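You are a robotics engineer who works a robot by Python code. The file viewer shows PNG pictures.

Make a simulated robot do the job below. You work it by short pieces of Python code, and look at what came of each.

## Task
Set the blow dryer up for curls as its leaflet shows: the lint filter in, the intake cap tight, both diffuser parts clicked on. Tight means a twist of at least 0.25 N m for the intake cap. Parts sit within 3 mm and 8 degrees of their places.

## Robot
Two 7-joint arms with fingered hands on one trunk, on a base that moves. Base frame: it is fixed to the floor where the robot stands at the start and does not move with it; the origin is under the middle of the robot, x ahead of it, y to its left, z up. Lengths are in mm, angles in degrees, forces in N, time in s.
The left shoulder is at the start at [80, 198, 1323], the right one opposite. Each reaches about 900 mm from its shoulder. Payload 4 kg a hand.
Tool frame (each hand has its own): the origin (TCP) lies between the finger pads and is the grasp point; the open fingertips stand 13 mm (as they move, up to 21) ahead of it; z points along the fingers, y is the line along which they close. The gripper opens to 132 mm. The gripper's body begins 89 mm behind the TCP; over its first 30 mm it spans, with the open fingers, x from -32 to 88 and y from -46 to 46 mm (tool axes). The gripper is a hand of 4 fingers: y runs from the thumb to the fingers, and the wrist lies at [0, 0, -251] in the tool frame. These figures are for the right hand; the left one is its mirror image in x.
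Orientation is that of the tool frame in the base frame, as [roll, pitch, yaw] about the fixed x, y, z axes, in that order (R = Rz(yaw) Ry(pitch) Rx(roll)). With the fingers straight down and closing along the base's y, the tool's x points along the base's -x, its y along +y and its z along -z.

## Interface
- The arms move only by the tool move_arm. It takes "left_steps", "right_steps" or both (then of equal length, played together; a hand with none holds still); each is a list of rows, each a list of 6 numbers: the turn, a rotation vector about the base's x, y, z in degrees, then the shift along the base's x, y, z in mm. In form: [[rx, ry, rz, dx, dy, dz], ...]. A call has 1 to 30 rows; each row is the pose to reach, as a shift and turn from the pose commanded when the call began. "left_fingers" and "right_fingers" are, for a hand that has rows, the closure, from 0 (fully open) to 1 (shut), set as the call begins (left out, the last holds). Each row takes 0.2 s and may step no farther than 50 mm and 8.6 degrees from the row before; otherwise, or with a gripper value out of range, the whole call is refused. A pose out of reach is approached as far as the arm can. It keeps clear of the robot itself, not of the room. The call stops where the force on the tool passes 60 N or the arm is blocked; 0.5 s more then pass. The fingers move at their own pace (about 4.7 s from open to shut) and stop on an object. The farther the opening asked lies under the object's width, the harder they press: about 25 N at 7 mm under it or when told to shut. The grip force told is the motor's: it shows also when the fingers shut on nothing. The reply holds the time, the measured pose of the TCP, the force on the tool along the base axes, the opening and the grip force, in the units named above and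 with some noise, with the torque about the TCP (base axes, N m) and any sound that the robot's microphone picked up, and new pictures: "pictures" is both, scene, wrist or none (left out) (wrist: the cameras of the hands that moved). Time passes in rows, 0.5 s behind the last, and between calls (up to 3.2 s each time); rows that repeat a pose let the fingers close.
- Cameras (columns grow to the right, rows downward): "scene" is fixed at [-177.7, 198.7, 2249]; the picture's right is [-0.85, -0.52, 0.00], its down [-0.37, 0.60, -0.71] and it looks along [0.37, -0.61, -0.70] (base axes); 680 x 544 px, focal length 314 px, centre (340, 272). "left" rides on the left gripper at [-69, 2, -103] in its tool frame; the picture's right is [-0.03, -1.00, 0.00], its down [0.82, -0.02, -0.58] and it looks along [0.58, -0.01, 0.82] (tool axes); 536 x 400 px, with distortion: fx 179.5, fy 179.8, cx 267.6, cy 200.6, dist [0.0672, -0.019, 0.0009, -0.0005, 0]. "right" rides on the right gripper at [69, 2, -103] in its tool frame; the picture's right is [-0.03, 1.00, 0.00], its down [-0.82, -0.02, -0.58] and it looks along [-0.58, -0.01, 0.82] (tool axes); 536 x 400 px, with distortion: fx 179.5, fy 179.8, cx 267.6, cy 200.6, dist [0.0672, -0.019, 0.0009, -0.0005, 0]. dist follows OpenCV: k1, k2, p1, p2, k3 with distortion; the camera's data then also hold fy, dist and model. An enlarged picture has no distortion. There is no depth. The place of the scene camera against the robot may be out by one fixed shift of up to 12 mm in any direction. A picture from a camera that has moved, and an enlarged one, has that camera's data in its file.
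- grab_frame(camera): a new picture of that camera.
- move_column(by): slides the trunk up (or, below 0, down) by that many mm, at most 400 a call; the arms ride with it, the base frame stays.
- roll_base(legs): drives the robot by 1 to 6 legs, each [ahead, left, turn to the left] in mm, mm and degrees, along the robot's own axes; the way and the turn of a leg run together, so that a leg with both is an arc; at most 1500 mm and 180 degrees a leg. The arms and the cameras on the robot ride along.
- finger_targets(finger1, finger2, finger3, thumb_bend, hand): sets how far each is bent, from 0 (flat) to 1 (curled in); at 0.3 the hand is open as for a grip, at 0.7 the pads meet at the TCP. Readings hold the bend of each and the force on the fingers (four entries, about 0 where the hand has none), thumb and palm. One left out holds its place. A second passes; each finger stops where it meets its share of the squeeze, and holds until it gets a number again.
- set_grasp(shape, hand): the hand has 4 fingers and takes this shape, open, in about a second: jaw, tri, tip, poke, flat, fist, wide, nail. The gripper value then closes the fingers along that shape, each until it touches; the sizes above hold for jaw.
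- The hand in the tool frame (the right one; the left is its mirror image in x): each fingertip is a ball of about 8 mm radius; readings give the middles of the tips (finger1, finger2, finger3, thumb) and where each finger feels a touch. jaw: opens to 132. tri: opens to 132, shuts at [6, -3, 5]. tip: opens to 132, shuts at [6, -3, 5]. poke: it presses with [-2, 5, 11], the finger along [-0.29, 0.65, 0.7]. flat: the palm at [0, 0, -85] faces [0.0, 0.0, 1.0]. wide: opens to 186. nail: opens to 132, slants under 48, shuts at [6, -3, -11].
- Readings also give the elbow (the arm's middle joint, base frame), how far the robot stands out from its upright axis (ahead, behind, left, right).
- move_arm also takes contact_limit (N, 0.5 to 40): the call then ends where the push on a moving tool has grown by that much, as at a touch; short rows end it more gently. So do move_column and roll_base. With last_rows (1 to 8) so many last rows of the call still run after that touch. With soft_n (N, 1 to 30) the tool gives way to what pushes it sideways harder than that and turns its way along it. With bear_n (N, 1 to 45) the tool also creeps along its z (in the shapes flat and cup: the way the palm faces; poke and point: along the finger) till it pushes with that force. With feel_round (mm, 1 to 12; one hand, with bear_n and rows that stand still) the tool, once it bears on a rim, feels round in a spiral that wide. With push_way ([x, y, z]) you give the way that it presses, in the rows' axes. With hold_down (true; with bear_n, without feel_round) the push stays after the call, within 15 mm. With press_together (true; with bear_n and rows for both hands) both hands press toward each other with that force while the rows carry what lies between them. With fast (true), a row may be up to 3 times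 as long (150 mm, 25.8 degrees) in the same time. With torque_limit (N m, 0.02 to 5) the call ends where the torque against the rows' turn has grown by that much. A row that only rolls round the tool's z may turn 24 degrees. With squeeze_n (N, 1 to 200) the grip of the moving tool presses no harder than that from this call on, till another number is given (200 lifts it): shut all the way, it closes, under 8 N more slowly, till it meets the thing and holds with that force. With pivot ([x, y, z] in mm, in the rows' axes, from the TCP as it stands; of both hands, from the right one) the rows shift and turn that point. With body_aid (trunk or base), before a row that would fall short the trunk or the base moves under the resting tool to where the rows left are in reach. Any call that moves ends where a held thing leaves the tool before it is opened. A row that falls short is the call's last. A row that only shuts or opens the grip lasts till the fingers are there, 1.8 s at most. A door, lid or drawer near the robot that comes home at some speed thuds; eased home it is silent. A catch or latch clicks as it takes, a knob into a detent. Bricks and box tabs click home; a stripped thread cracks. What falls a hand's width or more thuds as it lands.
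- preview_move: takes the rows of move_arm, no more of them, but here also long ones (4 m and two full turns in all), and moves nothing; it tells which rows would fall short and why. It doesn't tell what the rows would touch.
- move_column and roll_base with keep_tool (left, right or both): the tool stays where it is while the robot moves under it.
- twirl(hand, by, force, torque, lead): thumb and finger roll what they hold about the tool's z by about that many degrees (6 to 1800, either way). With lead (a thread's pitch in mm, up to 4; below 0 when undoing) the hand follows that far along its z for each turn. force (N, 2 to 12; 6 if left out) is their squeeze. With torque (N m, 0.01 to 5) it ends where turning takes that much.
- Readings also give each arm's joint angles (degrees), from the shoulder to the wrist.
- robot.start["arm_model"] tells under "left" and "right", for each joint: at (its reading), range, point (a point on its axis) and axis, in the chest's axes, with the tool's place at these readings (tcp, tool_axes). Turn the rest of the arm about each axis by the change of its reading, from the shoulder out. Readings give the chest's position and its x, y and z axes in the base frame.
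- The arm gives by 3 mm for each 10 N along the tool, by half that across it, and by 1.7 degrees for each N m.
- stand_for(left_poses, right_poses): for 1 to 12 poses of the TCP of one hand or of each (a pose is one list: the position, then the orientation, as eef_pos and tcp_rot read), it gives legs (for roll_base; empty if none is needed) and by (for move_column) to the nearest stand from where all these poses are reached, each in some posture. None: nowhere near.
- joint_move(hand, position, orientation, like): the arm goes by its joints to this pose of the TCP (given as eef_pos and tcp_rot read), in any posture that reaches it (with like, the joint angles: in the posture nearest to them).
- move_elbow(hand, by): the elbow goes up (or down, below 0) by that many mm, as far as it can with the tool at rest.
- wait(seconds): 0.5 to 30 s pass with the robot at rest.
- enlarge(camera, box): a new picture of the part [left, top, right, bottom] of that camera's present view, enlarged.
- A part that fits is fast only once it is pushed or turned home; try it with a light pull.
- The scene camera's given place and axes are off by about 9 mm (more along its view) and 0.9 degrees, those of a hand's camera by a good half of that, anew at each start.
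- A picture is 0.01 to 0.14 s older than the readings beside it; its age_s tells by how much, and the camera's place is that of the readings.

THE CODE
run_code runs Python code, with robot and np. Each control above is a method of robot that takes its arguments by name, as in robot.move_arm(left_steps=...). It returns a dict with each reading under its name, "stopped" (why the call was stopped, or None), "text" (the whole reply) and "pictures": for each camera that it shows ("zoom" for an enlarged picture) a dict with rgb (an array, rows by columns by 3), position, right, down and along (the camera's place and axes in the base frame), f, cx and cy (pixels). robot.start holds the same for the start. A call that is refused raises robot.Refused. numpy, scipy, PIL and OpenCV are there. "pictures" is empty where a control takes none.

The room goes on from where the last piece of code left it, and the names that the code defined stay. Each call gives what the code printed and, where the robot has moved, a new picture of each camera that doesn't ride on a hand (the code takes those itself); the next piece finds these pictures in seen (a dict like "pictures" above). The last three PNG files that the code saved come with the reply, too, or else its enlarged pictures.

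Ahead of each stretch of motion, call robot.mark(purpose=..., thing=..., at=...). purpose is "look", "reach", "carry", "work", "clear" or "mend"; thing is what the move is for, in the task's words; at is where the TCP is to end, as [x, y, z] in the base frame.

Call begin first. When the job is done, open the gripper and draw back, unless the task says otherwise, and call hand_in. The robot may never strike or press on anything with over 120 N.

Request:
begin()

```text
The code runs in /workdir/runs/start0.
t: 0.0
left_eef_pos: [388.3, 28.9, 986.6]
left_tcp_rot: [180.0, 0.0, 180.0]
left_ft_force: [0.2, -0.6, 0.6]
left_torque: [-0.02, 0.0, -0.02]
left_gripper_width: 131.8
left_grasp_force: 0.0
left_shape: jaw
left_bend: [0.3, 0.3, 0.3, 0.3]
left_finger forces: [0.0, 0.0, 0.1, 0.0, 0.0, 0.0]
left_fingertips: [[-17.2, 73.7, 5.4], [17.6, 74.0, 5.2], [17.2, -73.8, 5.6], [-18.2, -74.2, 4.7]]
left_joint angles: [-28.7, -36.0, 93.7, 60.2, 106.3, 163.3, -135.0]
left_elbow: [135.5, 169.6, 1129.1]
right_eef_pos: [364.1, -385.1, 987.4]
right_tcp_rot: [-180.0, 0.0, -180.0]
right_ft_force: [0.0, 0.8, 0.1]
right_torque: [0.0, -0.01, 0.04]
right_gripper_width: 132.1
right_grasp_force: 0.1
right_shape: jaw
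right_bend: [0.3, 0.3, 0.3, 0.3]
right_finger forces: [0.0, 0.0, 0.0, 0.0, 0.0, 0.0]
right_fingertips: [[17.0, 73.7, 4.8], [-18.7, 73.8, 4.3], [-18.6, -74.1, 4.6], [18.5, -74.3, 5.5]]
right_joint angles: [33.5, -39.5, 95.1, 62.3, 106.6, 163.1, -16.9]
right_elbow: [123.6, -226.5, 1127.8]
trunk travel left (down, up): [-732.0, 108.0]
robot x, y, heading: [2.2, 1.8, -0.1]
stands out: [482.0, 275.0, 322.0, 468.0]
chest position: [2.1, -0.5, 1323.4]
chest axes: [[1.0, 0.0, -0.0012], [0.0, 1.0, 0.0007], [0.0012, -0.0007, 1.0]]
at 0 s; pictures: scene
```

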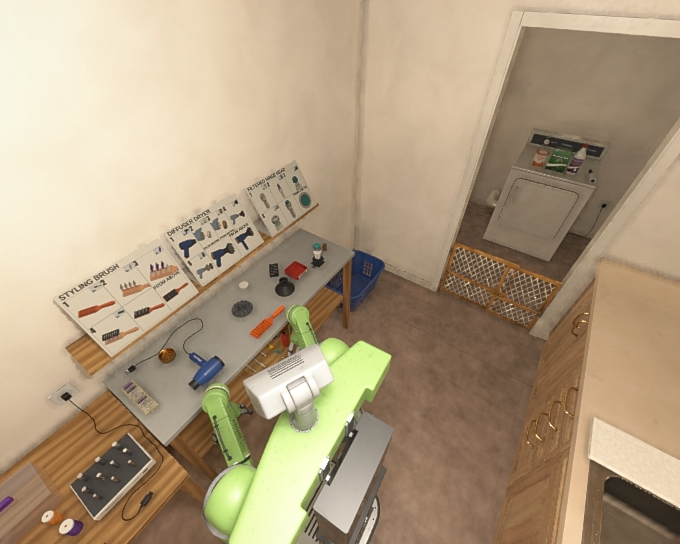

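```python
from PIL import Image
def save(p,name):
    Image.fromarray(np.asarray(p['rgb']).astype(np.uint8)).save(name)
def zoom(cam,box,name):
    r=robot.enlarge(camera=cam,box=box)
    p=r['pictures']['zoom']; save(p,name); return p
z1=zoom('scene',[160,190,270,290],'a.png')
z2=zoom('scene',[120,300,250,404],'b.png')
z3=zoom('scene',[220,235,340,340],'c.png')
print({k:v for k,v in z1.items() if k!='rgb'}, z1['rgb'].shape)
print(robot.start.keys())
print(robot.start['arm_model'])
```

```text
{'position': array([-177.7,  198.7, 2249. ]), 'right': array([-0.8523, -0.5231,  0.    ]), 'down': array([-0.3682,  0.5999, -0.7103]), 'along': array([ 0.3716, -0.6054, -0.7039]), 'f': 1707.4, 'cx': 1020.0, 'cy': 446.1, 'age_s': 0.108} (544, 680, 3)
dict_keys(['stopped', 'text', 't', 'left_eef_pos', 'left_tcp_rot', 'left_ft_force', 'left_torque', 'left_gripper_width', 'left_grasp_force', 'left_shape', 'left_bend', 'left_finger forces', 'left_fingertips', 'left_joint angles', 'left_elbow', 'right_eef_pos', 'right_tcp_rot', 'right_ft_force', 'right_torque', 'right_gripper_width', 'right_grasp_force', 'right_shape', 'right_bend', 'right_finger forces', 'right_fingertips', 'right_joint angles', 'right_elbow', 'trunk travel left (down, up)', 'robot x, y, heading', 'stands out', 'chest position', 'chest axes', 'pictures', 'arm_model'])
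{'left': {'at': [-28.67, -35.99, 93.74, 60.19, 106.32, 163.33, -135.01], 'range': [[-107.0, 107.0], [-66.0, 124.0], [-26.0, 95.0], [2.0, 147.0], [-164.0, 164.0], [-164.0, 164.0], [-172.0, 172.0]], 'point': [[78.3, 198.5, 100.1], [78.4, 198.4, 0.1], [-8.0, 245.7, -135.9], [133.5, 168.3, -194.8], [224.0, 118.8, -180.8], [384.7, 30.9, -83.3], [384.8, 30.9, -153.3]], 'axis': [[-0.0012, 0.0007, 1.0], [-0.4798, -0.8774, 0.0], [-0.4798, -0.8774, 0.0], [-0.4798, -0.8774, 0.0], [-0.7746, 0.4235, -0.4698], [-0.6132, 0.6126, 0.4987], [-0.0016, 0.0008, 1.0]], 'slides': [False, False, False, False, False, False, False], 'tcp': [385.1, 30.7, -334.7], 'tool_axes': [[-1.0, -0.0001, -0.0016], [-0.0001, 1.0, -0.0008], [0.0016, -0.0008, -1.0]]}, 'right': {'at': [33.46, -39.45, 95.07, 62.31, 106.55, 163.13, -16.89], 'range': [[-107.0, 107.0], [-66.0, 124.0], [-26.0, 95.0], [2.0, 147.0], [-164.0, 164.0], [-164.0, 164.0], [-172.0, 172.0]], 'point': [[78.3, -196.6, 100.4], [78.4, -196.6, 0.4], [-10.5, -137.9, -129.5], [122.2, -225.6, -194.4], [208.2, -282.4, -180.3], [361.1, -383.4, -82.9], [361.2, -383.5, -152.9]], 'axis': [[0.0012, -0.0007, -1.0], [-0.5513, -0.8343, -0.0001], [-0.5513, -0.8343, -0.0001], [-0.5513, -0.8343, -0.0001], [0.7366, -0.4868, 0.4695], [0.8296, -0.2524, -0.498], [0.0024, -0.0006, -1.0]], 'slides': [False, False, False, False, False, False, False], 'tcp': [361.7, -383.6, -334.3], 'tool_axes': [[-1.0, 0.0006, -0.0024], [0.0006, 1.0, -0.0006], [0.0024, -0.0006, -1.0]]}}
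at 0 s; pictures: a.png, b.png, c.png
```

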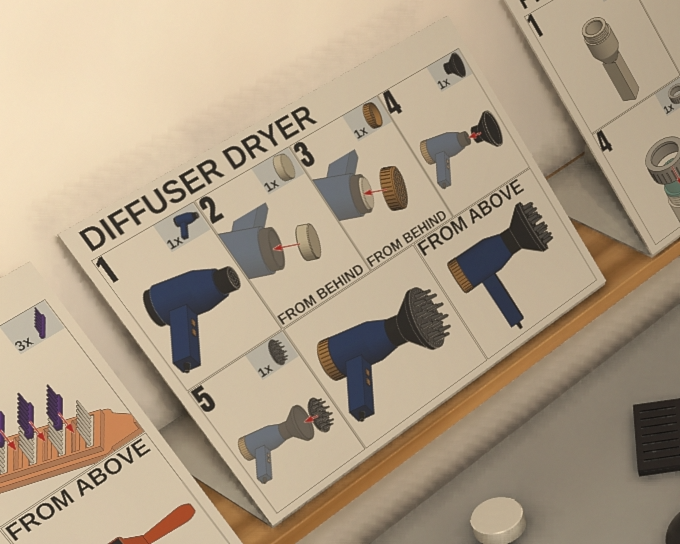

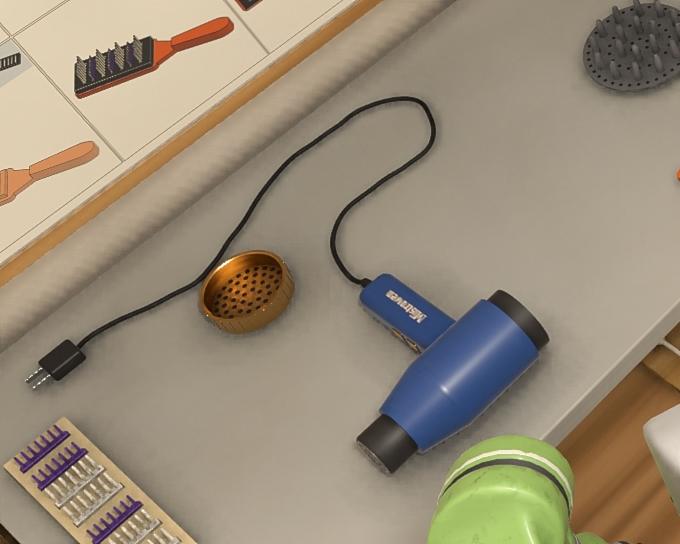

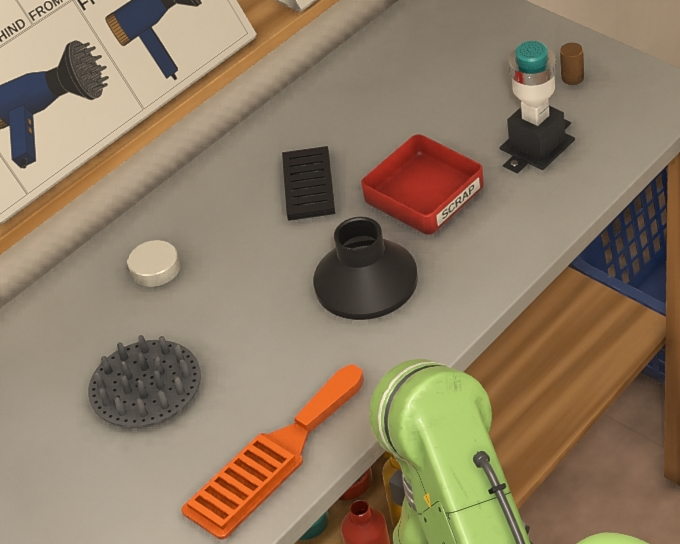

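```python
z=zoom('scene',[182,203,230,245],'a.png')
z=zoom('scene',[215,195,263,250],'b.png')
z=zoom('scene',[180,235,240,285],'c.png')
```

```text
at 0 s; pictures: a.png, b.png, c.png
```

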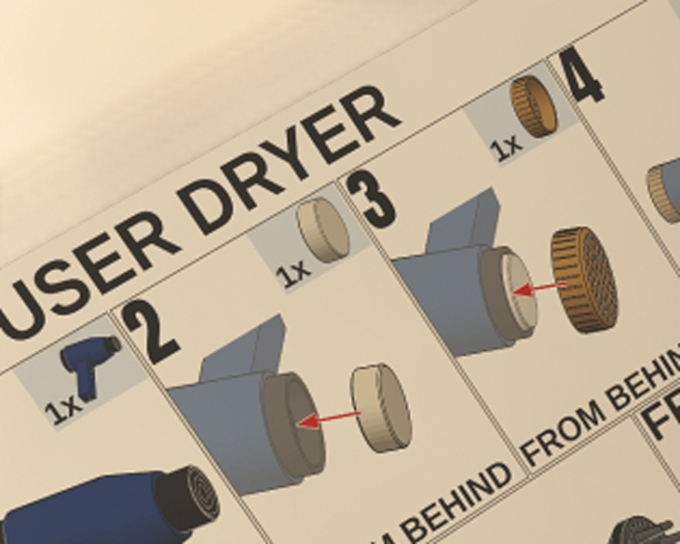

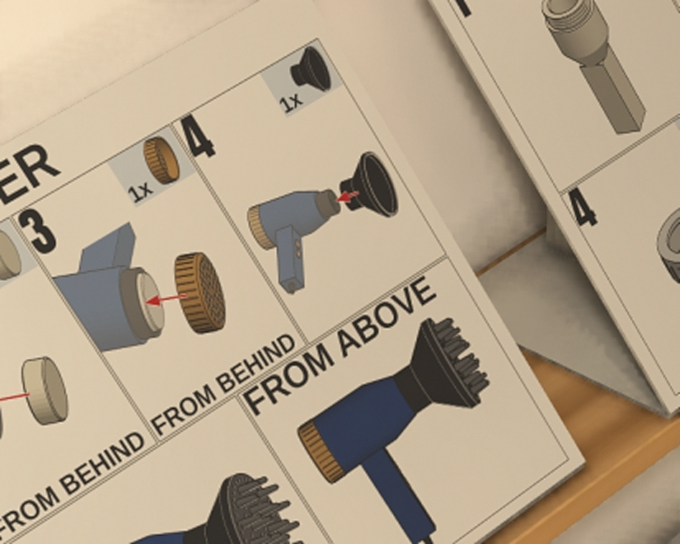

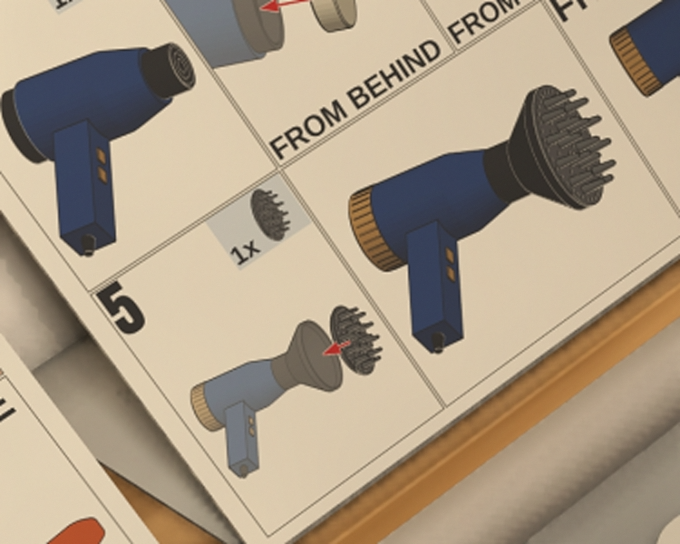

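```python
L0=robot.grab_frame(camera='left')['pictures']['left']; save(L0,'a.png')
R0=robot.grab_frame(camera='right')['pictures']['right']; save(R0,'b.png')
for p in (L0,R0): print({k:v for k,v in p.items() if k!='rgb'})
```

```text
{'position': array([ 456.7,   31.3, 1089.9]), 'right': array([ 2.480e-02, -9.997e-01, -5.000e-04]), 'down': array([-0.8145, -0.0205,  0.5797]), 'along': array([-0.5796, -0.014 , -0.8148]), 'f': 179.5, 'cx': 267.6, 'cy': 200.6, 'fy': 179.8, 'dist': array([ 0.0672, -0.019 ,  0.0009, -0.0005,  0.    ]), 'model': 'radial', 'age_s': 0.032}
{'position': array([ 295.1, -383.2, 1090.7]), 'right': array([0.0238, 0.9998, 0.0017]), 'down': array([ 0.8152, -0.0205,  0.5788]), 'along': array([ 0.5787, -0.0124, -0.8155]), 'f': 179.5, 'cx': 267.6, 'cy': 200.6, 'fy': 179.8, 'dist': array([ 0.0672, -0.019 ,  0.0009, -0.0005,  0.    ]), 'model': 'radial', 'age_s': 0.05}
at 0 s; pictures: a.png, b.png
```

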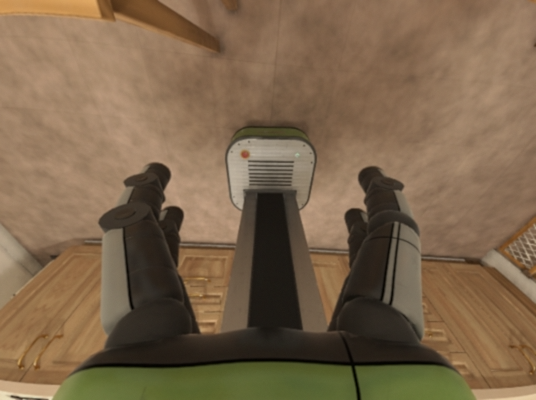

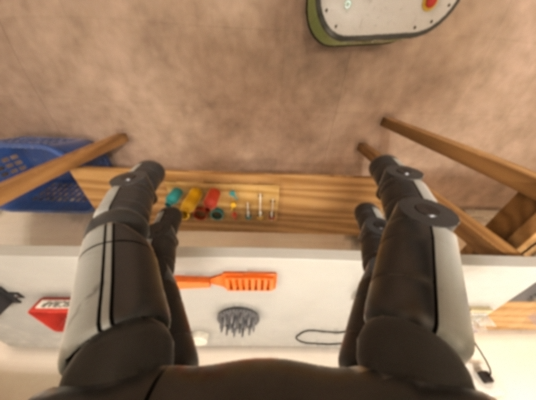

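```python
import cv2
from scipy.spatial.transform import Rotation as Rot
def ray(p,u,v):
    if 'dist' in p and p.get('dist') is not None:
        K=np.array([[p['f'],0,p['cx']],[0,p.get('fy',p['f']),p['cy']],[0,0,1.]])
        x,y=cv2.undistortPoints(np.array([[[u,v]]],float),K,np.array(p['dist']))[0,0]
    else:
        x=(u-p['cx'])/p['f']; y=(v-p['cy'])/p.get('fy',p['f'])
    d=np.array(p['along'])+x*np.array(p['right'])+y*np.array(p['down'])
    return np.array(p['position'],float), d/np.linalg.norm(d)
def onz(p,u,v,z):
    o,d=ray(p,u,v); return o+d*(z-o[2])/d[2]
def proj(p,X):
    X=np.atleast_2d(np.array(X,float))-np.array(p['position'])
    c=np.stack([X@p['right'],X@p['down'],X@p['along']],1)
    if 'dist' in p and p.get('dist') is not None:
        K=np.array([[p['f'],0,p['cx']],[0,p.get('fy',p['f']),p['cy']],[0,0,1.]])
        return cv2.projectPoints(c,np.zeros(3),np.zeros(3),K,np.array(p['dist']))[0][:,0]
    return np.stack([p['cx']+p['f']*c[:,0]/c[:,2],p['cy']+p.get('fy',p['f'])*c[:,1]/c[:,2]],1)
def tri(*rays):
    A=np.zeros((3,3));b=np.zeros(3)
    for o,d in rays:
        M=np.eye(3)-np.outer(d,d);A+=M;b+=M@o
    X=np.linalg.solve(A,b)
    return X,[round(float(np.linalg.norm(np.cross(X-o,d))),1) for o,d in rays]
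np.set_printoptions(precision=1,suppress=True)
zr1=zoom('right',[170,255,290,351],'a.png')
zr2=zoom('right',[270,255,390,351],'b.png')
zr3=zoom('right',[0,250,120,346],'c.png')
print({k:v for k,v in zr1.items() if k!='rgb'}, zr1['rgb'].shape)
```

```text
{'position': array([ 295.1, -383.2, 1090.7]), 'right': array([0., 1., 0.]), 'down': array([ 0.8, -0. ,  0.6]), 'along': array([ 0.6, -0. , -0.8]), 'f': 775.3, 'cx': 425.7, 'cy': -229.3, 'age_s': 0.05} (396, 536, 3)
at 0 s; pictures: a.png, b.png, c.png
```

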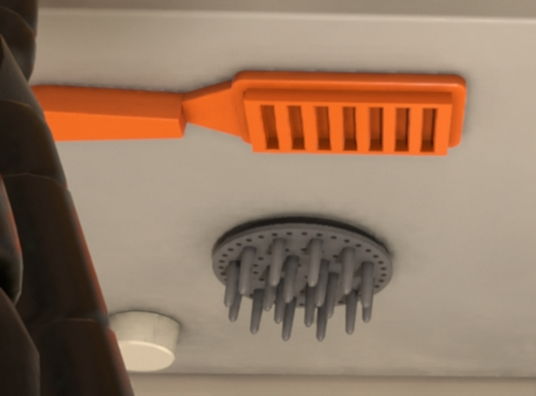

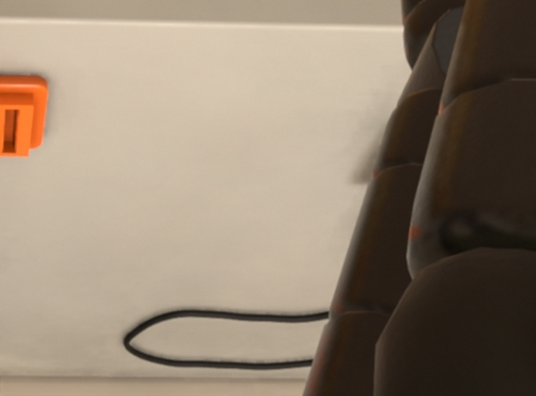

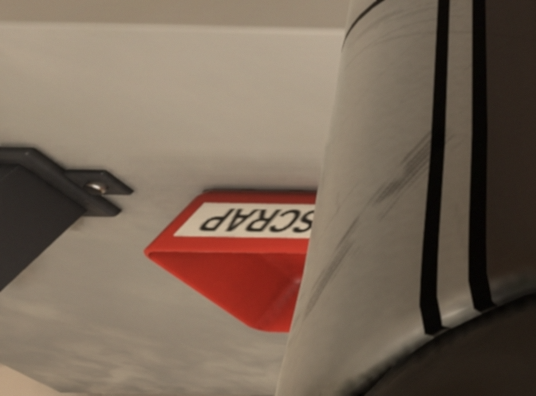

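```python
print('plate',tri(ray(z3,145,383),ray(zr1,302,262)))
print('filter top',tri(ray(z3,152.5,258),ray(zr1,143,357)))
print('screw',tri(ray(z3,514,163),ray(zr3,97,188)))
print('brush corner',tri(ray(z3,220,537),ray(zr1,465,78)))
print('cord',tri(ray(z2,425,103),ray(zr2,126,342)))
print('scrap corner',tri(ray(z3,484,168),ray(zr3,146,253)))
zd=zoom('scene',[182,348,232,396],'a.png')
zc=zoom('scene',[152,342,182,368],'b.png')
zk=zoom('scene',[268,272,302,302],'c.png')
```

```text
plate (array([ 884.3, -475. ,  844.2]), [9.0, 9.0])
filter top (array([ 988.5, -604.2,  866.9]), [8.6, 8.6])
screw (array([ 712.5, -951. ,  865.9]), [11.1, 11.1])
brush corner (array([ 684.3, -366.9,  834.9]), [4.2, 4.2])
cord (array([1024.3, -298.4,  846.4]), [8.2, 8.2])
scrap corner (array([ 721.4, -900.9,  895.2]), [9.4, 9.4])
at 0 s; pictures: a.png, b.png, c.png
```

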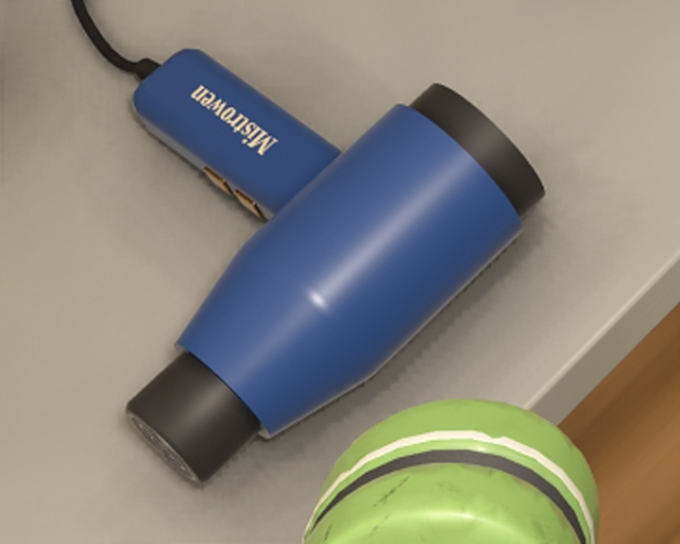

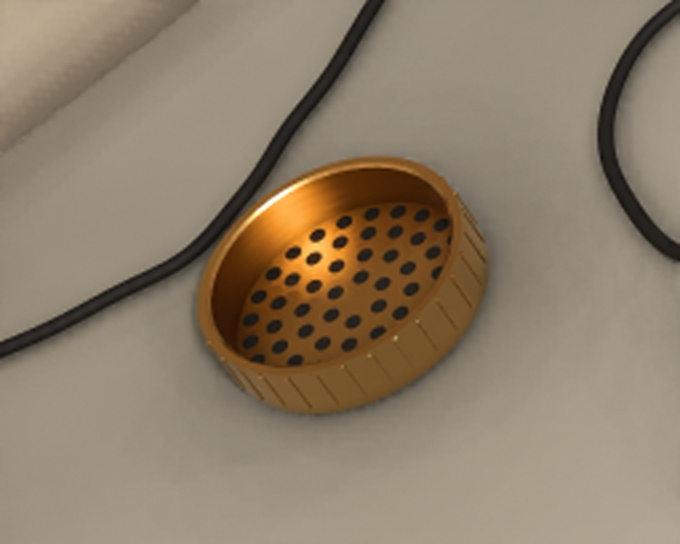

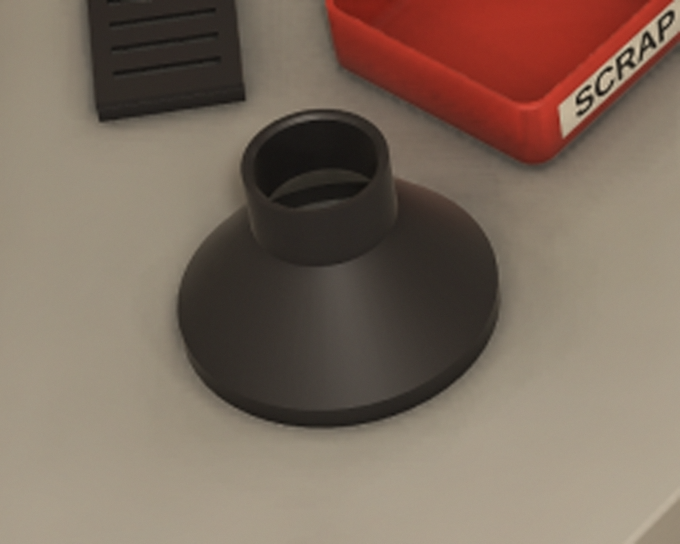

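```python
T=840
def P(n,p,u,v,z): 
    X=onz(p,u,v,z); print(n,X); return X
a=P('rear L',zd,437,85,T+40);b=P('rear R',zd,546,195,T+40);print(np.linalg.norm(a-b))
a=P('body rear L',zd,399,104,T+40);b=P('body rear R',zd,522,226,T+40);print(np.linalg.norm(a-b))
a=P('body mid L',zd,246,244,T+40);b=P('body mid R',zd,373,376,T+40);print(np.linalg.norm(a-b))
a=P('nose L',zd,176,346,T+40);b=P('nose R',zd,270,437,T+40);print(np.linalg.norm(a-b))
a=P('noz L',zd,127,407,T+40);b=P('noz R',zd,202,484,T+40);print(np.linalg.norm(a-b))
P('handle end',zd,150,70,T+25)
P('handle top corner',zd,195,48,T+40);P('handle root',zd,340,150,T+50);P('handle root2',zd,275,215,T+25)
P('btn1',zd,216,180,T+30);P('btn2',zd,250,207,T+30)
a=P('cap',zc,328,266,T+28); 
for uv in [(200,310),(460,220),(290,180),(370,355)]: print(np.linalg.norm(onz(zc,*uv,T+28)-a))
a=P('cone',zk,338,295,T+8)
for uv in [(179,310),(498,280),(340,411)]: print(np.linalg.norm(onz(zk,*uv,T+8)-a))
for h in (60,70,80,90): P('cone top',zk,315,160,T+h)
a=P('plate',z3,145,383,T+8)
for uv in [(89,392),(201,372),(150,428)]: print(np.linalg.norm(onz(z3,*uv,T+8)-a))
a=P('filter',z3,152.5,258,T+18)
for uv in [(128,262),(178,255)]: print(np.linalg.norm(onz(z3,*uv,T+18)-a))
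S0=robot.start['pictures']['scene']
for uv in [(104,383),(166,445),(354,252),(301,229)]: P('table corner',S0,*uv,T)
for uv in [(365,283),(333,245),(380,185),(432,130),(400,98),(300,150),(210,270),(80,345),(35,382)]: P('cord',z2,*uv,T)
P('brush',z3,205,520,T);P('brush',z3,355,372,T);P('black pad',z3,307,183,T);P('card',z2,5,465,T);P('card',z2,63,418,T)
zp=zoom('scene',[226,276,268,322],'a.png')
zt=zoom('scene',[60,170,380,470],'b.png')
zh=zoom('scene',[184,348,212,374],'c.png')
```

```text
rear L [ 760.  -166.8  880. ]
rear R [ 681.4 -154.3  880. ]
79.63340900789929
body rear L [ 766.9 -151.9  880. ]
body rear R [ 679.4 -138.9  880. ]
88.52038959438009
body mid L [771.2 -73.  880. ]
body mid R [681.4 -60.3 880. ]
90.6713236056815
nose L [759.7 -27.3 880. ]
nose R [696.6 -20.9 880. ]
63.41650871457902
noz L [755.6   0.6 880. ]
noz R [704.3   6.5 880. ]
51.60855306287885
handle end [ 882.8 -110.4  865. ]
handle top corner [ 863.4 -124.5  880. ]
handle root [ 764.6 -121.1  890. ]
handle root2 [781.7 -91.5 865. ]
btn1 [812.4 -88.5 870. ]
btn2 [790.1 -87.4 870. ]
cap [979.5 -46.  868. ]
36.56651810642289
38.264974065225694
38.44360587645761
39.20330440219167
cone [ 771.3 -712.7  848. ]
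59.22782950483318
59.942372098391374
58.19186060718568
cone top [ 786.1 -727.7  900. ]
cone top [ 778.9 -720.9  910. ]
cone top [ 771.8 -714.   920. ]
cone top [ 764.6 -707.1  930. ]
plate [ 878.1 -463.3  848. ]
59.532173603368584
60.24487067703503
63.83940786252664
filter [ 994.9 -599.6  858. ]
27.88019614621725
29.17171184972189
table corner [1123.8  198.7  840. ]
table corner [647.  218.2 840. ]
table corner [  586.1 -1228.1   840. ]
table corner [ 1048.6 -1247.4   840. ]
cord [ 904.3 -115.   840. ]
cord [ 965.2 -126.8  840. ]
cord [ 982.  -198.2  840. ]
cord [ 990.4 -272.4  840. ]
cord [1051.8 -283.   840. ]
cord [1086.7 -183.9  840. ]
cord [1044.1  -45.8  840. ]
cord [1078.7   68.6  840. ]
cord [1079.9  113.   840. ]
brush [ 705.3 -368.1  840. ]
brush [ 697.  -600.1  840. ]
black pad [ 936.9 -803.5  840. ]
card [1028.8  174.2  840. ]
card [1025.6  120.7  840. ]
at 0 s; pictures: a.png, b.png, c.png
```

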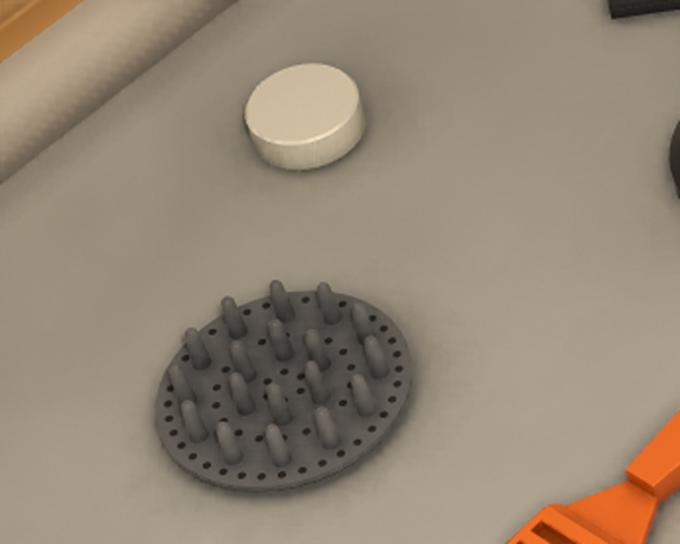

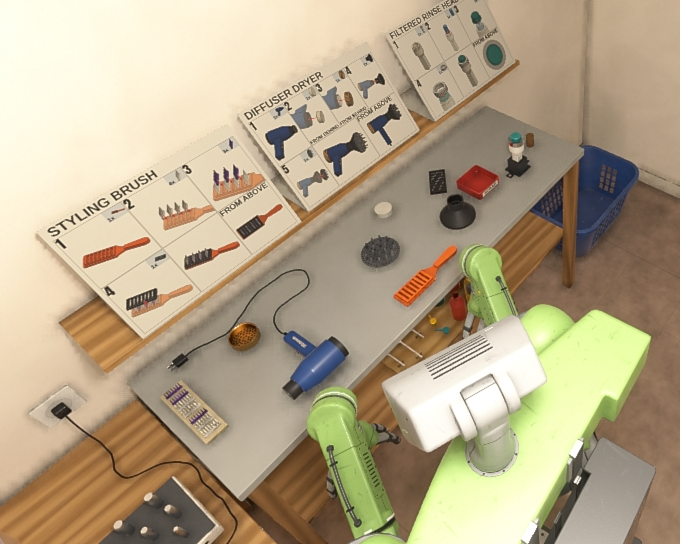

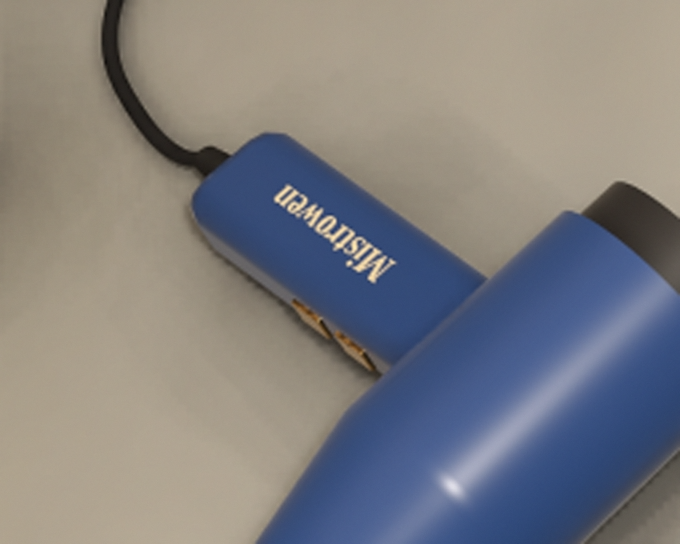

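```python
zb1=zoom('left',[210,110,330,206],'a.png')
zb2=zoom('right',[290,0,470,140],'b.png')
zb3=zoom('right',[60,110,460,400],'c.png')
print(tri(ray(L0,246,154),ray(R0,431,3)))
for p,uv in [(zr1,(60,11)),(zr1,(530,21)),(zr2,(400,27)),(zr3,(5,22)),(zr3,(340,29))]: print(onz(p,*uv,840),onz(p,*uv,850))
for p,uv in [(zr1,(200,374)),(zr2,(300,378))]: print('back',onz(p,*uv,840),onz(p,*uv,850))
for uv in [(124,137),(362,147),(385,122)]: print('leg',onz(R0,*uv,0))
```

```text
(array([145.9, 123.4, 271.8]), [5.2, 5.2])
[ 617.9 -576.2  840. ] [ 605.  -568.5  850. ]
[ 632.2 -337.1  840. ] [ 618.8 -339.   850. ]
[ 639.8 -186.5  840. ] [ 626.  -194.4  850. ]
[ 593.9 -943.3  840. ] [ 582.  -920.9  850. ]
[ 603.5 -780.5  840. ] [ 591.2 -764.7  850. ]
back [1122.2 -602.2  840. ] [1089.2 -593.5  850. ]
back [1146.3 -139.7  840. ] [1112.4 -149.4  850. ]
leg [  598.5 -1217.      0. ]
leg [685.9 181.2   0. ]
leg [550.1 265.7   0. ]
at 0 s; pictures: a.png, b.png, c.png
```

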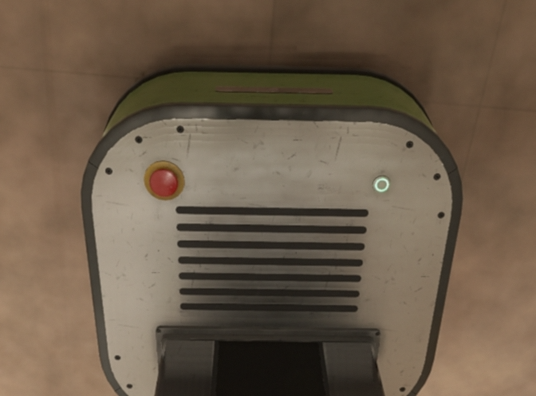

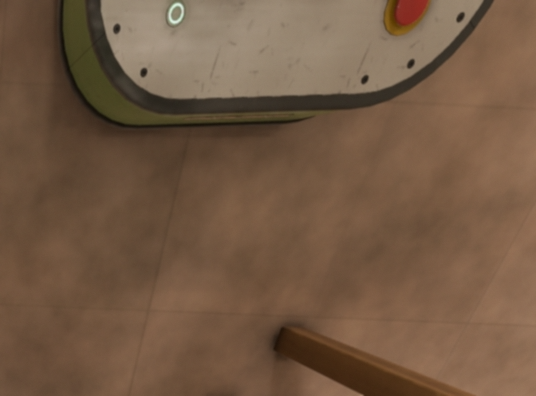

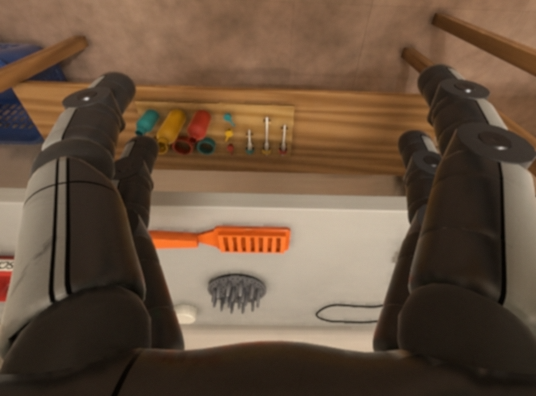

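```python
from scipy.optimize import least_squares
AM=robot.start['arm_model']
def fk(h,q,pts=False):
    m=AM[h]; R=np.eye(3); t=np.zeros(3); out=[]
    for i in range(7):
        a=np.array(m['axis'][i]); a=a/np.linalg.norm(a); p=np.array(m['point'][i])
        out.append(R@p+t)
        th=np.radians(q[i]-m['at'][i]); K=np.array([[0,-a[2],a[1]],[a[2],0,-a[0]],[-a[1],a[0],0]])
        Ri=np.eye(3)+np.sin(th)*K+(1-np.cos(th))*K@K
        t=R@(p-Ri@p)+t; R=R@Ri
    X=R@np.array(m['tcp'])+t; Rt=R@np.array(m['tool_axes']).T
    return (X,Rt,np.array(out)) if pts else (X,Rt)
def ik(h,X,Rt,chest,q0,w=0.02):
    lo,hi=np.array(AM[h]['range']).T
    q0=np.clip(q0,lo+.01,hi-.01)
    def f(q):
        x,r=fk(h,q)
        return np.r_[x+chest-X,Rot.from_matrix(r@Rt.T).as_rotvec()*300,w*(q-q0)]
    s=least_squares(f,q0,bounds=(lo,hi),max_nfev=60)
    return s.x,np.linalg.norm(s.fun[:6])
def ori(z,x):
    z=np.array(z,float);z/=np.linalg.norm(z);x=np.array(x,float);x=x-z*(x@z);x/=np.linalg.norm(x)
    return np.stack([x,np.cross(z,x),z],1)
def rpy(R): return Rot.from_matrix(R).as_euler('xyz',degrees=True)
def pose(X,R): return [float(v) for v in list(X)+list(rpy(R))]
# hand orientation by finger direction z and the side the camera is on
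def oL(z,cam): return ori(z,-np.array(cam,float))
def oR(z,cam): return ori(z,cam)
D=[0,0,-1]
lp=[pose([980,-46,862],oL(D,[0,1,0])),pose([725,-57,880],oL(D,[0,1,0])),pose([771,-713,980],oL([0.3,-1,0],[0,0,-1]))]
rp=[pose([995,-600,862],oR(D,[-1,0,0])),pose([878,-463,862],oR(D,[-1,0,0])),pose([750,-300,1050],oR(D,[-1,0,0]))]
print(robot.stand_for(left_poses=lp,right_poses=rp)['text'])
print(robot.stand_for(left_poses=lp[:2],right_poses=rp)['text'])
print(onz(zb1,270,108,250),onz(zb1,270,70,20))
```

```text
code8:31: UserWarning: Gimbal lock detected. Setting third angle to zero since it is not possible to uniquely determine all angles.
  lp=[pose([980,-46,862],oL(D,[0,1,0])),pose([725,-57,880],oL(D,[0,1,0])),pose([771,-713,980],oL([0.3,-1,0],[0,0,-1]))]
legs: [[600.0, -300.0, 0.0], [0.0, 0.0, -15.0]]
by: 100.0
legs: [[525.0, -225.0, 0.0]]
by: 100.0
[216.4  12.6 250. ] [201.3   9.2  20. ]
at 0 s; pictures: scene
```

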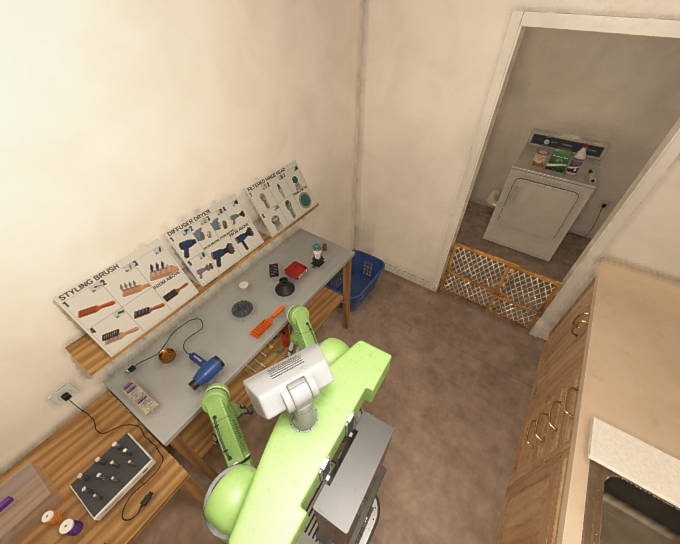

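```python
import warnings; warnings.filterwarnings('ignore')
rng=np.random.default_rng(0)
def ikall(h,X,Rt,chest,n=12):
    lo,hi=np.array(AM[h]['range']).T; res=[]
    for k in range(n):
        q0=np.array(AM[h]['at']) if k==0 else lo+(hi-lo)*rng.random(7)
        q,e=ik(h,np.array(X,float),Rt,np.array(chest,float),q0)
        res.append((round(e,1),q))
    res.sort(key=lambda t:t[0]); return res
for h in AM:
    pts=np.array(AM[h]['point']); print(h,np.linalg.norm(np.diff(pts,axis=0),axis=1))
for q in ([0,0,0,2,0,0,0],[0,90,0,2,0,0,0],[0,0,90,2,0,0,0],[0,0,0,90,0,0,0],[0,0,0,90,0,90,0],[30,0,0,90,0,0,0]):
    for h in ('left','right'):
        X,R_,pp=fk(h,q,True); print(h,q,X,'x',np.round(R_[:,0],2).tolist(),'z',np.round(R_[:,2],2).tolist(),pp[3])
import time;t0=time.time()
for cz in (1223,1273,1323,1400):
    ch=[340,-280,cz]
    print(cz,ikall('left',[980,-46,862],oL(D,[0,1,0]),ch,3)[0],ikall('right',[995,-600,862],oR(D,[-1,0,0]),ch,3)[0])
print(time.time()-t0)
```

```text
left [100.  167.9 171.7 104.1 207.5  70. ]
right [100.  168.  171.8 104.  207.5  70. ]
left [0, 0, 0, 2, 0, 0, 0] [  98.7  197.8 -893.1] x [-0.0, 1.0, -0.0] z [0.04, -0.0, -1.0] [ 114.8  198.2 -335.7]
right [0, 0, 0, 2, 0, 0, 0] [  98.9 -197.3 -893. ] x [0.0, 1.0, -0.0] z [0.04, -0.0, -1.0] [ 114.8 -196.9 -335.5]
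left [0, 90, 0, 2, 0, 0, 0] [971.7 198.4  20.4] x [-0.0, 1.0, -0.0] z [1.0, 0.0, 0.04] [414.2 198.4  36.5]
right [0, 90, 0, 2, 0, 0, 0] [ 971.8 -196.7   20.9] x [-0.0, 1.0, -0.0] z [1.0, 0.0, 0.04] [ 414.3 -196.6   36.9]
left [0, 0, 90, 2, 0, 0, 0] [ 803.9  198.3 -147.7] x [-0.0, 1.0, -0.0] z [1.0, 0.0, 0.04] [ 246.4  198.3 -131.6]
right [0, 0, 90, 2, 0, 0, 0] [ 804.  -196.8 -147.3] x [-0.0, 1.0, -0.0] z [1.0, 0.0, 0.04] [ 246.5 -196.8 -131.4]
left [0, 0, 0, 90, 0, 0, 0] [ 671.4  198.1 -371.2] x [-0.0, 1.0, -0.0] z [1.0, 0.0, 0.0] [ 114.8  198.2 -335.7]
right [0, 0, 0, 90, 0, 0, 0] [ 671.4 -196.9 -370.9] x [-0.0, 1.0, -0.0] z [1.0, 0.0, 0.0] [ 114.8 -196.9 -335.5]
left [0, 0, 0, 90, 0, 90, 0] [ 482.7  307.1 -153.7] x [0.43, 0.75, -0.5] z [0.25, 0.43, 0.87] [ 114.8  198.2 -335.7]
right [0, 0, 0, 90, 0, 90, 0] [ 482.7 -305.7 -153.3] x [-0.43, 0.75, 0.5] z [0.25, -0.43, 0.87] [ 114.8 -196.9 -335.5]
left [30, 0, 0, 90, 0, 0, 0] [ 592.   494.4 -371.5] x [-0.5, 0.87, -0.0] z [0.87, 0.5, 0.0] [ 110.   216.2 -335.7]
right [30, 0, 0, 90, 0, 0, 0] [ 592.  -493.2 -370.8] x [0.5, 0.87, 0.0] z [0.87, -0.5, 0.0] [ 110.  -214.9 -335.5]
1223 (np.float64(0.0), array([  3.6,  33.2,  34.7,  40.1, 127.2, 138.3, -56.4])) (np.float64(0.0), array([ 12.1,  42.4,  28.9,  31.6, 133.5, 129.3,  31.4]))
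1273 (np.float64(0.0), array([  3.6,  32.2,  31.6,  37.3, 135.3, 126.3, -48.3])) (np.float64(0.0), array([ 12.1,  42.6,  23.9,  29.6, 139.9, 118.5,  37.9]))
1323 (np.float64(0.0), array([  3.6,  33.4,  26.4,  33.8, 141.9, 114.8, -41.7])) (np.float64(0.1), array([ 12.1,  45.8,  15.9,  26.5, 146. , 107. ,  43.9]))
1400 (np.float64(0.1), array([  3.6,  42.2,  11.1,  26.1, 151.3,  95.2, -32.3])) (np.float64(6.9), array([ 12.1,  63.5, -11.7,  18.9, 156.2,  82.9,  54.1]))
0.8241546154022217
at 0 s; pictures: none, as the robot has not moved
```

```python
from scipy.spatial.transform import Slerp
from scipy.interpolate import CubicSpline, PchipInterpolator
g=robot.grab_frame(camera='left'); print(g.keys(), g['text'])
def simseq(h,seq,chest,q=None):
    q=np.array(AM[h]['at']) if q is None else np.array(q)
    chest=np.array(chest,float)
    X,R=fk(h,q);X=X+chest
    for name,X1,R1 in seq:
        X1=np.array(X1,float); rv=Rot.from_matrix(R1@R.T).as_rotvec()
        n=int(max(np.linalg.norm(X1-X)/60,np.degrees(np.linalg.norm(rv))/12))+1; em=0
        for k in range(1,n+1):
            q,e=ik(h,X+(X1-X)*k/n,Rot.from_rotvec(rv*k/n).as_matrix()@R,chest,q); em=max(em,e)
        X,R=X1,R1
        print(h,name,'err %.1f max %.1f'%(e,em),np.round(q))
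    return q
def hz(psi): return [np.cos(np.radians(psi)),np.sin(np.radians(psi)),0]
ch=[330,-320,1323]
U=[0,0,1]
simseq('left',[('mid',[830,-150,1010],oL(D,[0,-1,0])),('cap',[980,-46,862],oL(D,[-1,0,0])),('hand',[740,-320,1060],oL([0,-1,0],[-1,0,0])),
 ('pre',[725,-57,980],oL(D,[0,-1,0])),('dryer',[725,-57,885],oL(D,[0,-1,0])),('up',[740,-100,970],oL([0.3,-0.6,-0.7],[0,-0.7,0.7])),('W',[770,-150,910],oL(hz(-45),U)),
 ('C',[800,-280,1000],oL(hz(-40),U)),('flip',[800,-240,1020],oL(hz(-20),hz(-110))),('nozup',[800,-200,960],oL(hz(-5),D)),
 ('back',[780,-120,1000],oL([1,0,-0.7],hz(-90))),('lay',[725,-57,895],oL(D,[0,-1,0]))],ch)
simseq('right',[('hand',[740,-320,1060],oR([0,1,0],U)),('K',[830,-320,865],oR(D,[0,1,0])),('filter',[995,-600,868],oR(D,[-1,1,0])),('Wup',[770,-150,1070],oR(D,[-1,0,0])),('W',[770,-150,1020],oR(D,[-1,0,0])),
 ('K0',[830,-320,965],oR(D,[0,-1,0])),('K',[830,-320,865],oR(D,[1,0,0])),('Wup',[770,-150,1070],oR(D,[1,0,0])),('cone',[771,-713,905],oR(D,[-1,0.1,0])),('plate',[878,-463,862],oR(D,[-1,0,0])),('Pup',[800,-200,1120],oR(D,[-1,0,0]))],ch)
```

```text
dict_keys(['stopped', 'text', 'taken', 'pictures']) taken
left mid err 189.9 max 189.9 [ -21.  -37.   95.   44.  134.  105. -172.]
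left cap err 0.0 max 314.3 [  8.  40.  37.   5.  30. -99. -67.]
left hand err 0.0 max 0.0 [   9.  -44.   95.   34.  132. -123.  -53.]
left pre err 0.0 max 0.0 [  12.  -44.   95.   67.   71. -160.   59.]
left dryer err 0.0 max 0.0 [  12.  -36.   69.   76.   55. -142.   44.]
left up err 0.0 max 0.0 [  35.  -46.   82.   72.  100. -139.   42.]
left W err 0.0 max 0.0 [  39.  -42.   55.   58.  123. -102.   13.]
left C err 0.0 max 0.0 [  1. -60.  64.  79. 111. -48.   2.]
left flip err 0.0 max 0.0 [-12. -52.  34. 109.  82. -10. -77.]
left nozup err 0.0 max 0.0 [ -22.  -63.   56.   81.   42.   26. -143.]
left back err 37.4 max 37.4 [ -14.  -66.   57.  114.  143.   58. -172.]
left lay err 167.4 max 167.4 [ -16.  -66.   95.   56.  136.   90. -172.]
right hand err 195.5 max 195.5 [ 14. -13.  95.   2. 164. 164.  88.]
right K err 0.0 max 152.9 [-25.  32. -16.  97. 119. 149. 144.]
right filter err 0.0 max 0.0 [  8.  61. -19.  51. 143. 113.  90.]
right Wup err 81.7 max 82.7 [-45.  70. -26.  74. 106. 164.  61.]
right W err 54.5 max 54.5 [-45.  58. -26.  89. 106. 164.  61.]
right K0 err 48.4 max 58.9 [-25.  42. -26. 107. 106. 164. -49.]
right K err 0.0 max 39.5 [ -25.   37.  -26.  101.  120.  148. -125.]
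right Wup err 81.6 max 81.6 [ -45.   70.  -26.   74.  106.  164. -119.]
right cone err 0.0 max 321.5 [  28.  -22.   88.   35.   45. -126.  -68.]
right plate err 0.0 max 0.0 [  -7.   -2.   72.   23.   38. -114.  -46.]
right Pup err 0.0 max 0.0 [ -39.   26.   88.    2.   66. -155.   15.]
at 0 s; pictures: none, as the robot has not moved
```

```python
def ikm(h,X,Rt,chest,q0):
    # IK that prefers to stay away from joint limits
    lo,hi=np.array(AM[h]['range']).T; mid=(lo+hi)/2; hw=(hi-lo)/2
    q0=np.clip(q0,lo+.01,hi-.01)
    def f(q):
        x,r=fk(h,q)
        return np.r_[x+chest-X,Rot.from_matrix(r@Rt.T).as_rotvec()*300,1.0*((q-mid)/hw)**3]
    s=least_squares(f,q0,bounds=(lo,hi),max_nfev=40)
    return s.x,np.linalg.norm(s.fun[:6])
def simseq(h,seq,chest,q):
    chest=np.array(chest,float); X=None; out={}
    for name,X1,R1 in seq:
        X1=np.array(X1,float)
        if X is None: X,R=X1,R1
        rv=Rot.from_matrix(R1@R.T).as_rotvec()
        n=int(max(np.linalg.norm(X1-X)/80,np.degrees(np.linalg.norm(rv))/15))+1; em=0
        for k in range(1,n+1):
            q,e=ikm(h,X+(X1-X)*k/n,Rot.from_rotvec(rv*k/n).as_matrix()@R,chest,q); em=max(em,e)
        X,R=X1,R1; out[name]=q
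        print(h,name,'err %.1f max %.1f'%(e,em),np.round(q))
    return out
for ch in ([330,-320,1323],[330,-320,1380]):
  print(ch)
  simseq('left',[('start',[760,-150,1000],oL(D,[-1,0,0])),('cap',[980,-46,862],oL(D,[-1,0,0])),('hand',[780,-320,1020],oL([0,-1,0],[-1,0,0])),
 ('pre',[725,-57,980],oL(D,[0,-1,0])),('dryer',[725,-57,885],oL(D,[0,-1,0])),('up',[740,-100,970],oL([0.3,-0.6,-0.7],[0,-0.7,0.7])),('W',[800,-170,910],oL(hz(-45),U)),
 ('C',[800,-280,1000],oL(hz(-45),U)),('flip',[800,-240,1020],oL(hz(-45),hz(-135))),('nozup',[830,-200,960],oL(hz(-35),D)),
 ('back',[780,-120,1000],oL([0.7,-0.4,-0.7],hz(-110))),('lay',[725,-57,895],oL(D,[0,-1,0]))],ch,np.array([0,-30,90,60,70,-155,0.]))
  simseq('right',[('hand',[780,-320,1020],oR([0,1,0],U)),('K',[830,-320,865],oR(D,[0,1,0])),('filter',[995,-600,868],oR(D,[-1,1,0])),('Wup',[800,-170,1050],oR(D,[-1,0,0])),('W',[800,-170,1020],oR(D,[-1,0,0])),
 ('cone',[771,-713,905],oR(D,[-1,0.1,0])),('plate',[878,-463,862],oR(D,[-1,0,0])),('Pup',[830,-200,1110],oR(D,[-1,0,0]))],ch,np.array([0,-30,90,40,140,-120,0.]))
```

```text
[330, -320, 1323]
left start err 5.3 max 5.3 [  -5.  -35.   95.   59.   74. -164.  -11.]
left cap err 0.0 max 0.0 [   8.   41.   14.   38.   38. -114.  -60.]
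left hand err 0.0 max 0.0 [   8.  -17.   47.   63.  132. -121.  -44.]
left pre err 0.0 max 0.0 [  12.  -43.   93.   68.   74. -164.   63.]
left dryer err 0.0 max 0.0 [  12.  -37.   70.   76.   55. -141.   43.]
left up err 0.0 max 0.0 [  35.  -38.   70.   81.  106. -146.   51.]
left W err 0.0 max 0.0 [ 31. -19.   9.  90. 119. -91.  18.]
left C err 0.0 max 0.0 [  5. -28.  11. 113. 101. -59.  24.]
left flip err 0.0 max 0.0 [ 16. -28.  13. 114. 104. -72. -59.]
left nozup err 0.0 max 0.0 [  17.  -22.    4.  108.  106.  -61. -164.]
left back err 0.0 max 0.0 [  25.  -35.   41.  119.   74. -110.   -0.]
left lay err 0.0 max 0.0 [  12.  -37.   72.   76.   57. -144.   45.]
right hand err 0.0 max 0.0 [   8.  -18.   50.   60.  132. -122.   45.]
right K err 0.0 max 0.0 [ -25.   -2.   63.   38.   42. -122.   67.]
right filter err 0.0 max 0.0 [   8.   49.    7.   35.   36. -111.  -17.]
right Wup err 0.0 max 0.0 [ -42.   22.   70.   22.   63. -151.   14.]
right W err 0.0 max 0.0 [ -42.   20.   67.   25.   58. -146.   10.]
right cone err 0.0 max 0.0 [  28.  -17.   73.   52.   52. -137.  -61.]
right plate err 0.0 max 0.0 [  -7.    0.   61.   37.   42. -121.  -42.]
right Pup err 0.0 max 0.0 [ -37.   30.   74.   13.   71. -160.   18.]
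[330, -320, 1380]
left start err 0.0 max 0.0 [  -5.  -32.   81.   66.   65. -154.  -20.]
left cap err 0.0 max 0.0 [  8.  49.   2.  31.  30. -99. -67.]
left hand err 0.0 max 0.0 [   8.  -14.   44.   53.  131. -121.  -55.]
left pre err 0.0 max 0.0 [  12.  -38.   77.   75.   63. -151.   51.]
left dryer err 0.0 max 0.0 [  12.  -34.   61.   74.   45. -128.   34.]
left up err 0.0 max 0.0 [  35.  -36.   61.   80.   96. -135.   37.]
left W err 0.0 max 0.0 [ 31. -16.  11.  75. 122. -92.   7.]
left C err 0.0 max 0.0 [  5. -25.   7. 104. 109. -59.  11.]
left flip err 0.0 max 0.0 [ 16. -25.   8. 106. 110. -71. -70.]
left nozup err 7.7 max 7.7 [  18.  -12.  -12.  105.  112.  -63. -172.]
left back err 0.0 max 0.0 [  25.  -33.   30.  118.   69. -100.  -11.]
left lay err 0.0 max 0.0 [  12.  -34.   63.   75.   47. -130.   35.]
right hand err 0.0 max 0.0 [   8.  -14.   45.   52.  131. -122.   35.]
right K err 0.0 max 0.0 [ -25.    1.   53.   39.   37. -112.   62.]
right filter err 0.4 max 0.4 [  8.  65. -11.  19.  25. -87. -28.]
right Wup err 78.1 max 87.6 [ -42.  100.  -26.    2.   32. -103.  -16.]
right W err 74.2 max 74.2 [-42.  97. -26.   2.  30. -99. -18.]
right cone err 126.9 max 167.3 [ 28.  82. -26.   2.  26. -88. -87.]
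right plate err 69.9 max 123.6 [ -7.  80. -26.   2.  21. -76. -62.]
right Pup err 79.1 max 98.3 [ -37.  106.  -26.    2.   37. -112.  -17.]
at 0 s; pictures: none, as the robot has not moved
```

```python
S={'r':robot.start}
def show(r,hs=('left','right')):
    S['r']=r
    print('t',r.get('t'),'stopped:',r['stopped'])
    for h in hs:
        print(h,'pos',r[h+'_eef_pos'],'rot',r[h+'_tcp_rot'],'F',r[h+'_ft_force'],'T',np.round(r[h+'_torque'],2).tolist(),'w',r[h+'_gripper_width'],'g',r[h+'_grasp_force'])
        print('   q',r[h+'_joint angles'],'ff',r[h+'_finger forces'],'tips',np.round(r[h+'_fingertips'],1).tolist())
    known=set(robot.start.keys())
    for k in r:
        if k not in known: print('  *',k,r[k])
    return r
def cur(h,r=None):
    r=r or S['r']; return np.array(r[h+'_eef_pos'],float),Rot.from_euler('xyz',r[h+'_tcp_rot'],degrees=True).as_matrix()
robot.mark(purpose='reach',thing='intake cap',at=[716,-293,987])
r=show(robot.roll_base(legs=[[328,-322,0]]))
print(r['robot x, y, heading'],r['chest position'],r['chest axes'])
L1=robot.grab_frame(camera='left')['pictures']['left']; save(L1,'a.png')
R1=robot.grab_frame(camera='right')['pictures']['right']; save(R1,'b.png'); r1=r
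```

```text
t 2.9 stopped: None
left pos [707.8, -284.6, 987.7] rot [180.0, 0.0, -179.6] F [0.4, -0.2, -0.1] T [0.02, 0.05, -0.03] w 131.8 g 0.1
   q [-28.7, -36.1, 94.0, 60.1, 106.2, 163.4, -135.0] ff [0.0, 0.0, 0.1, 0.0, 0.0, 0.0] tips [[-17.2, 73.7, 5.4], [17.6, 74.0, 5.2], [17.2, -73.8, 5.6], [-18.2, -74.2, 4.7]]
right pos [686.5, -699.5, 988.3] rot [-179.9, 0.1, -179.8] F [-0.7, 0.0, 0.0] T [0.01, 0.02, 0.0] w 132.1 g 0.0
   q [33.5, -39.6, 95.3, 62.2, 106.5, 163.2, -17.0] ff [0.0, 0.0, 0.1, 0.0, 0.0, 0.0] tips [[17.0, 73.7, 4.8], [-18.7, 73.8, 4.3], [-18.6, -74.1, 4.6], [18.5, -74.3, 5.5]]
[324.1, -315.7, 0.5] [322.8, -317.1, 1322.9] [[1.0, 0.0061, 0.0005], [-0.0061, 1.0, -0.0008], [-0.0006, 0.0008, 1.0]]
at 3 s; pictures: scene, a.png, b.png
```

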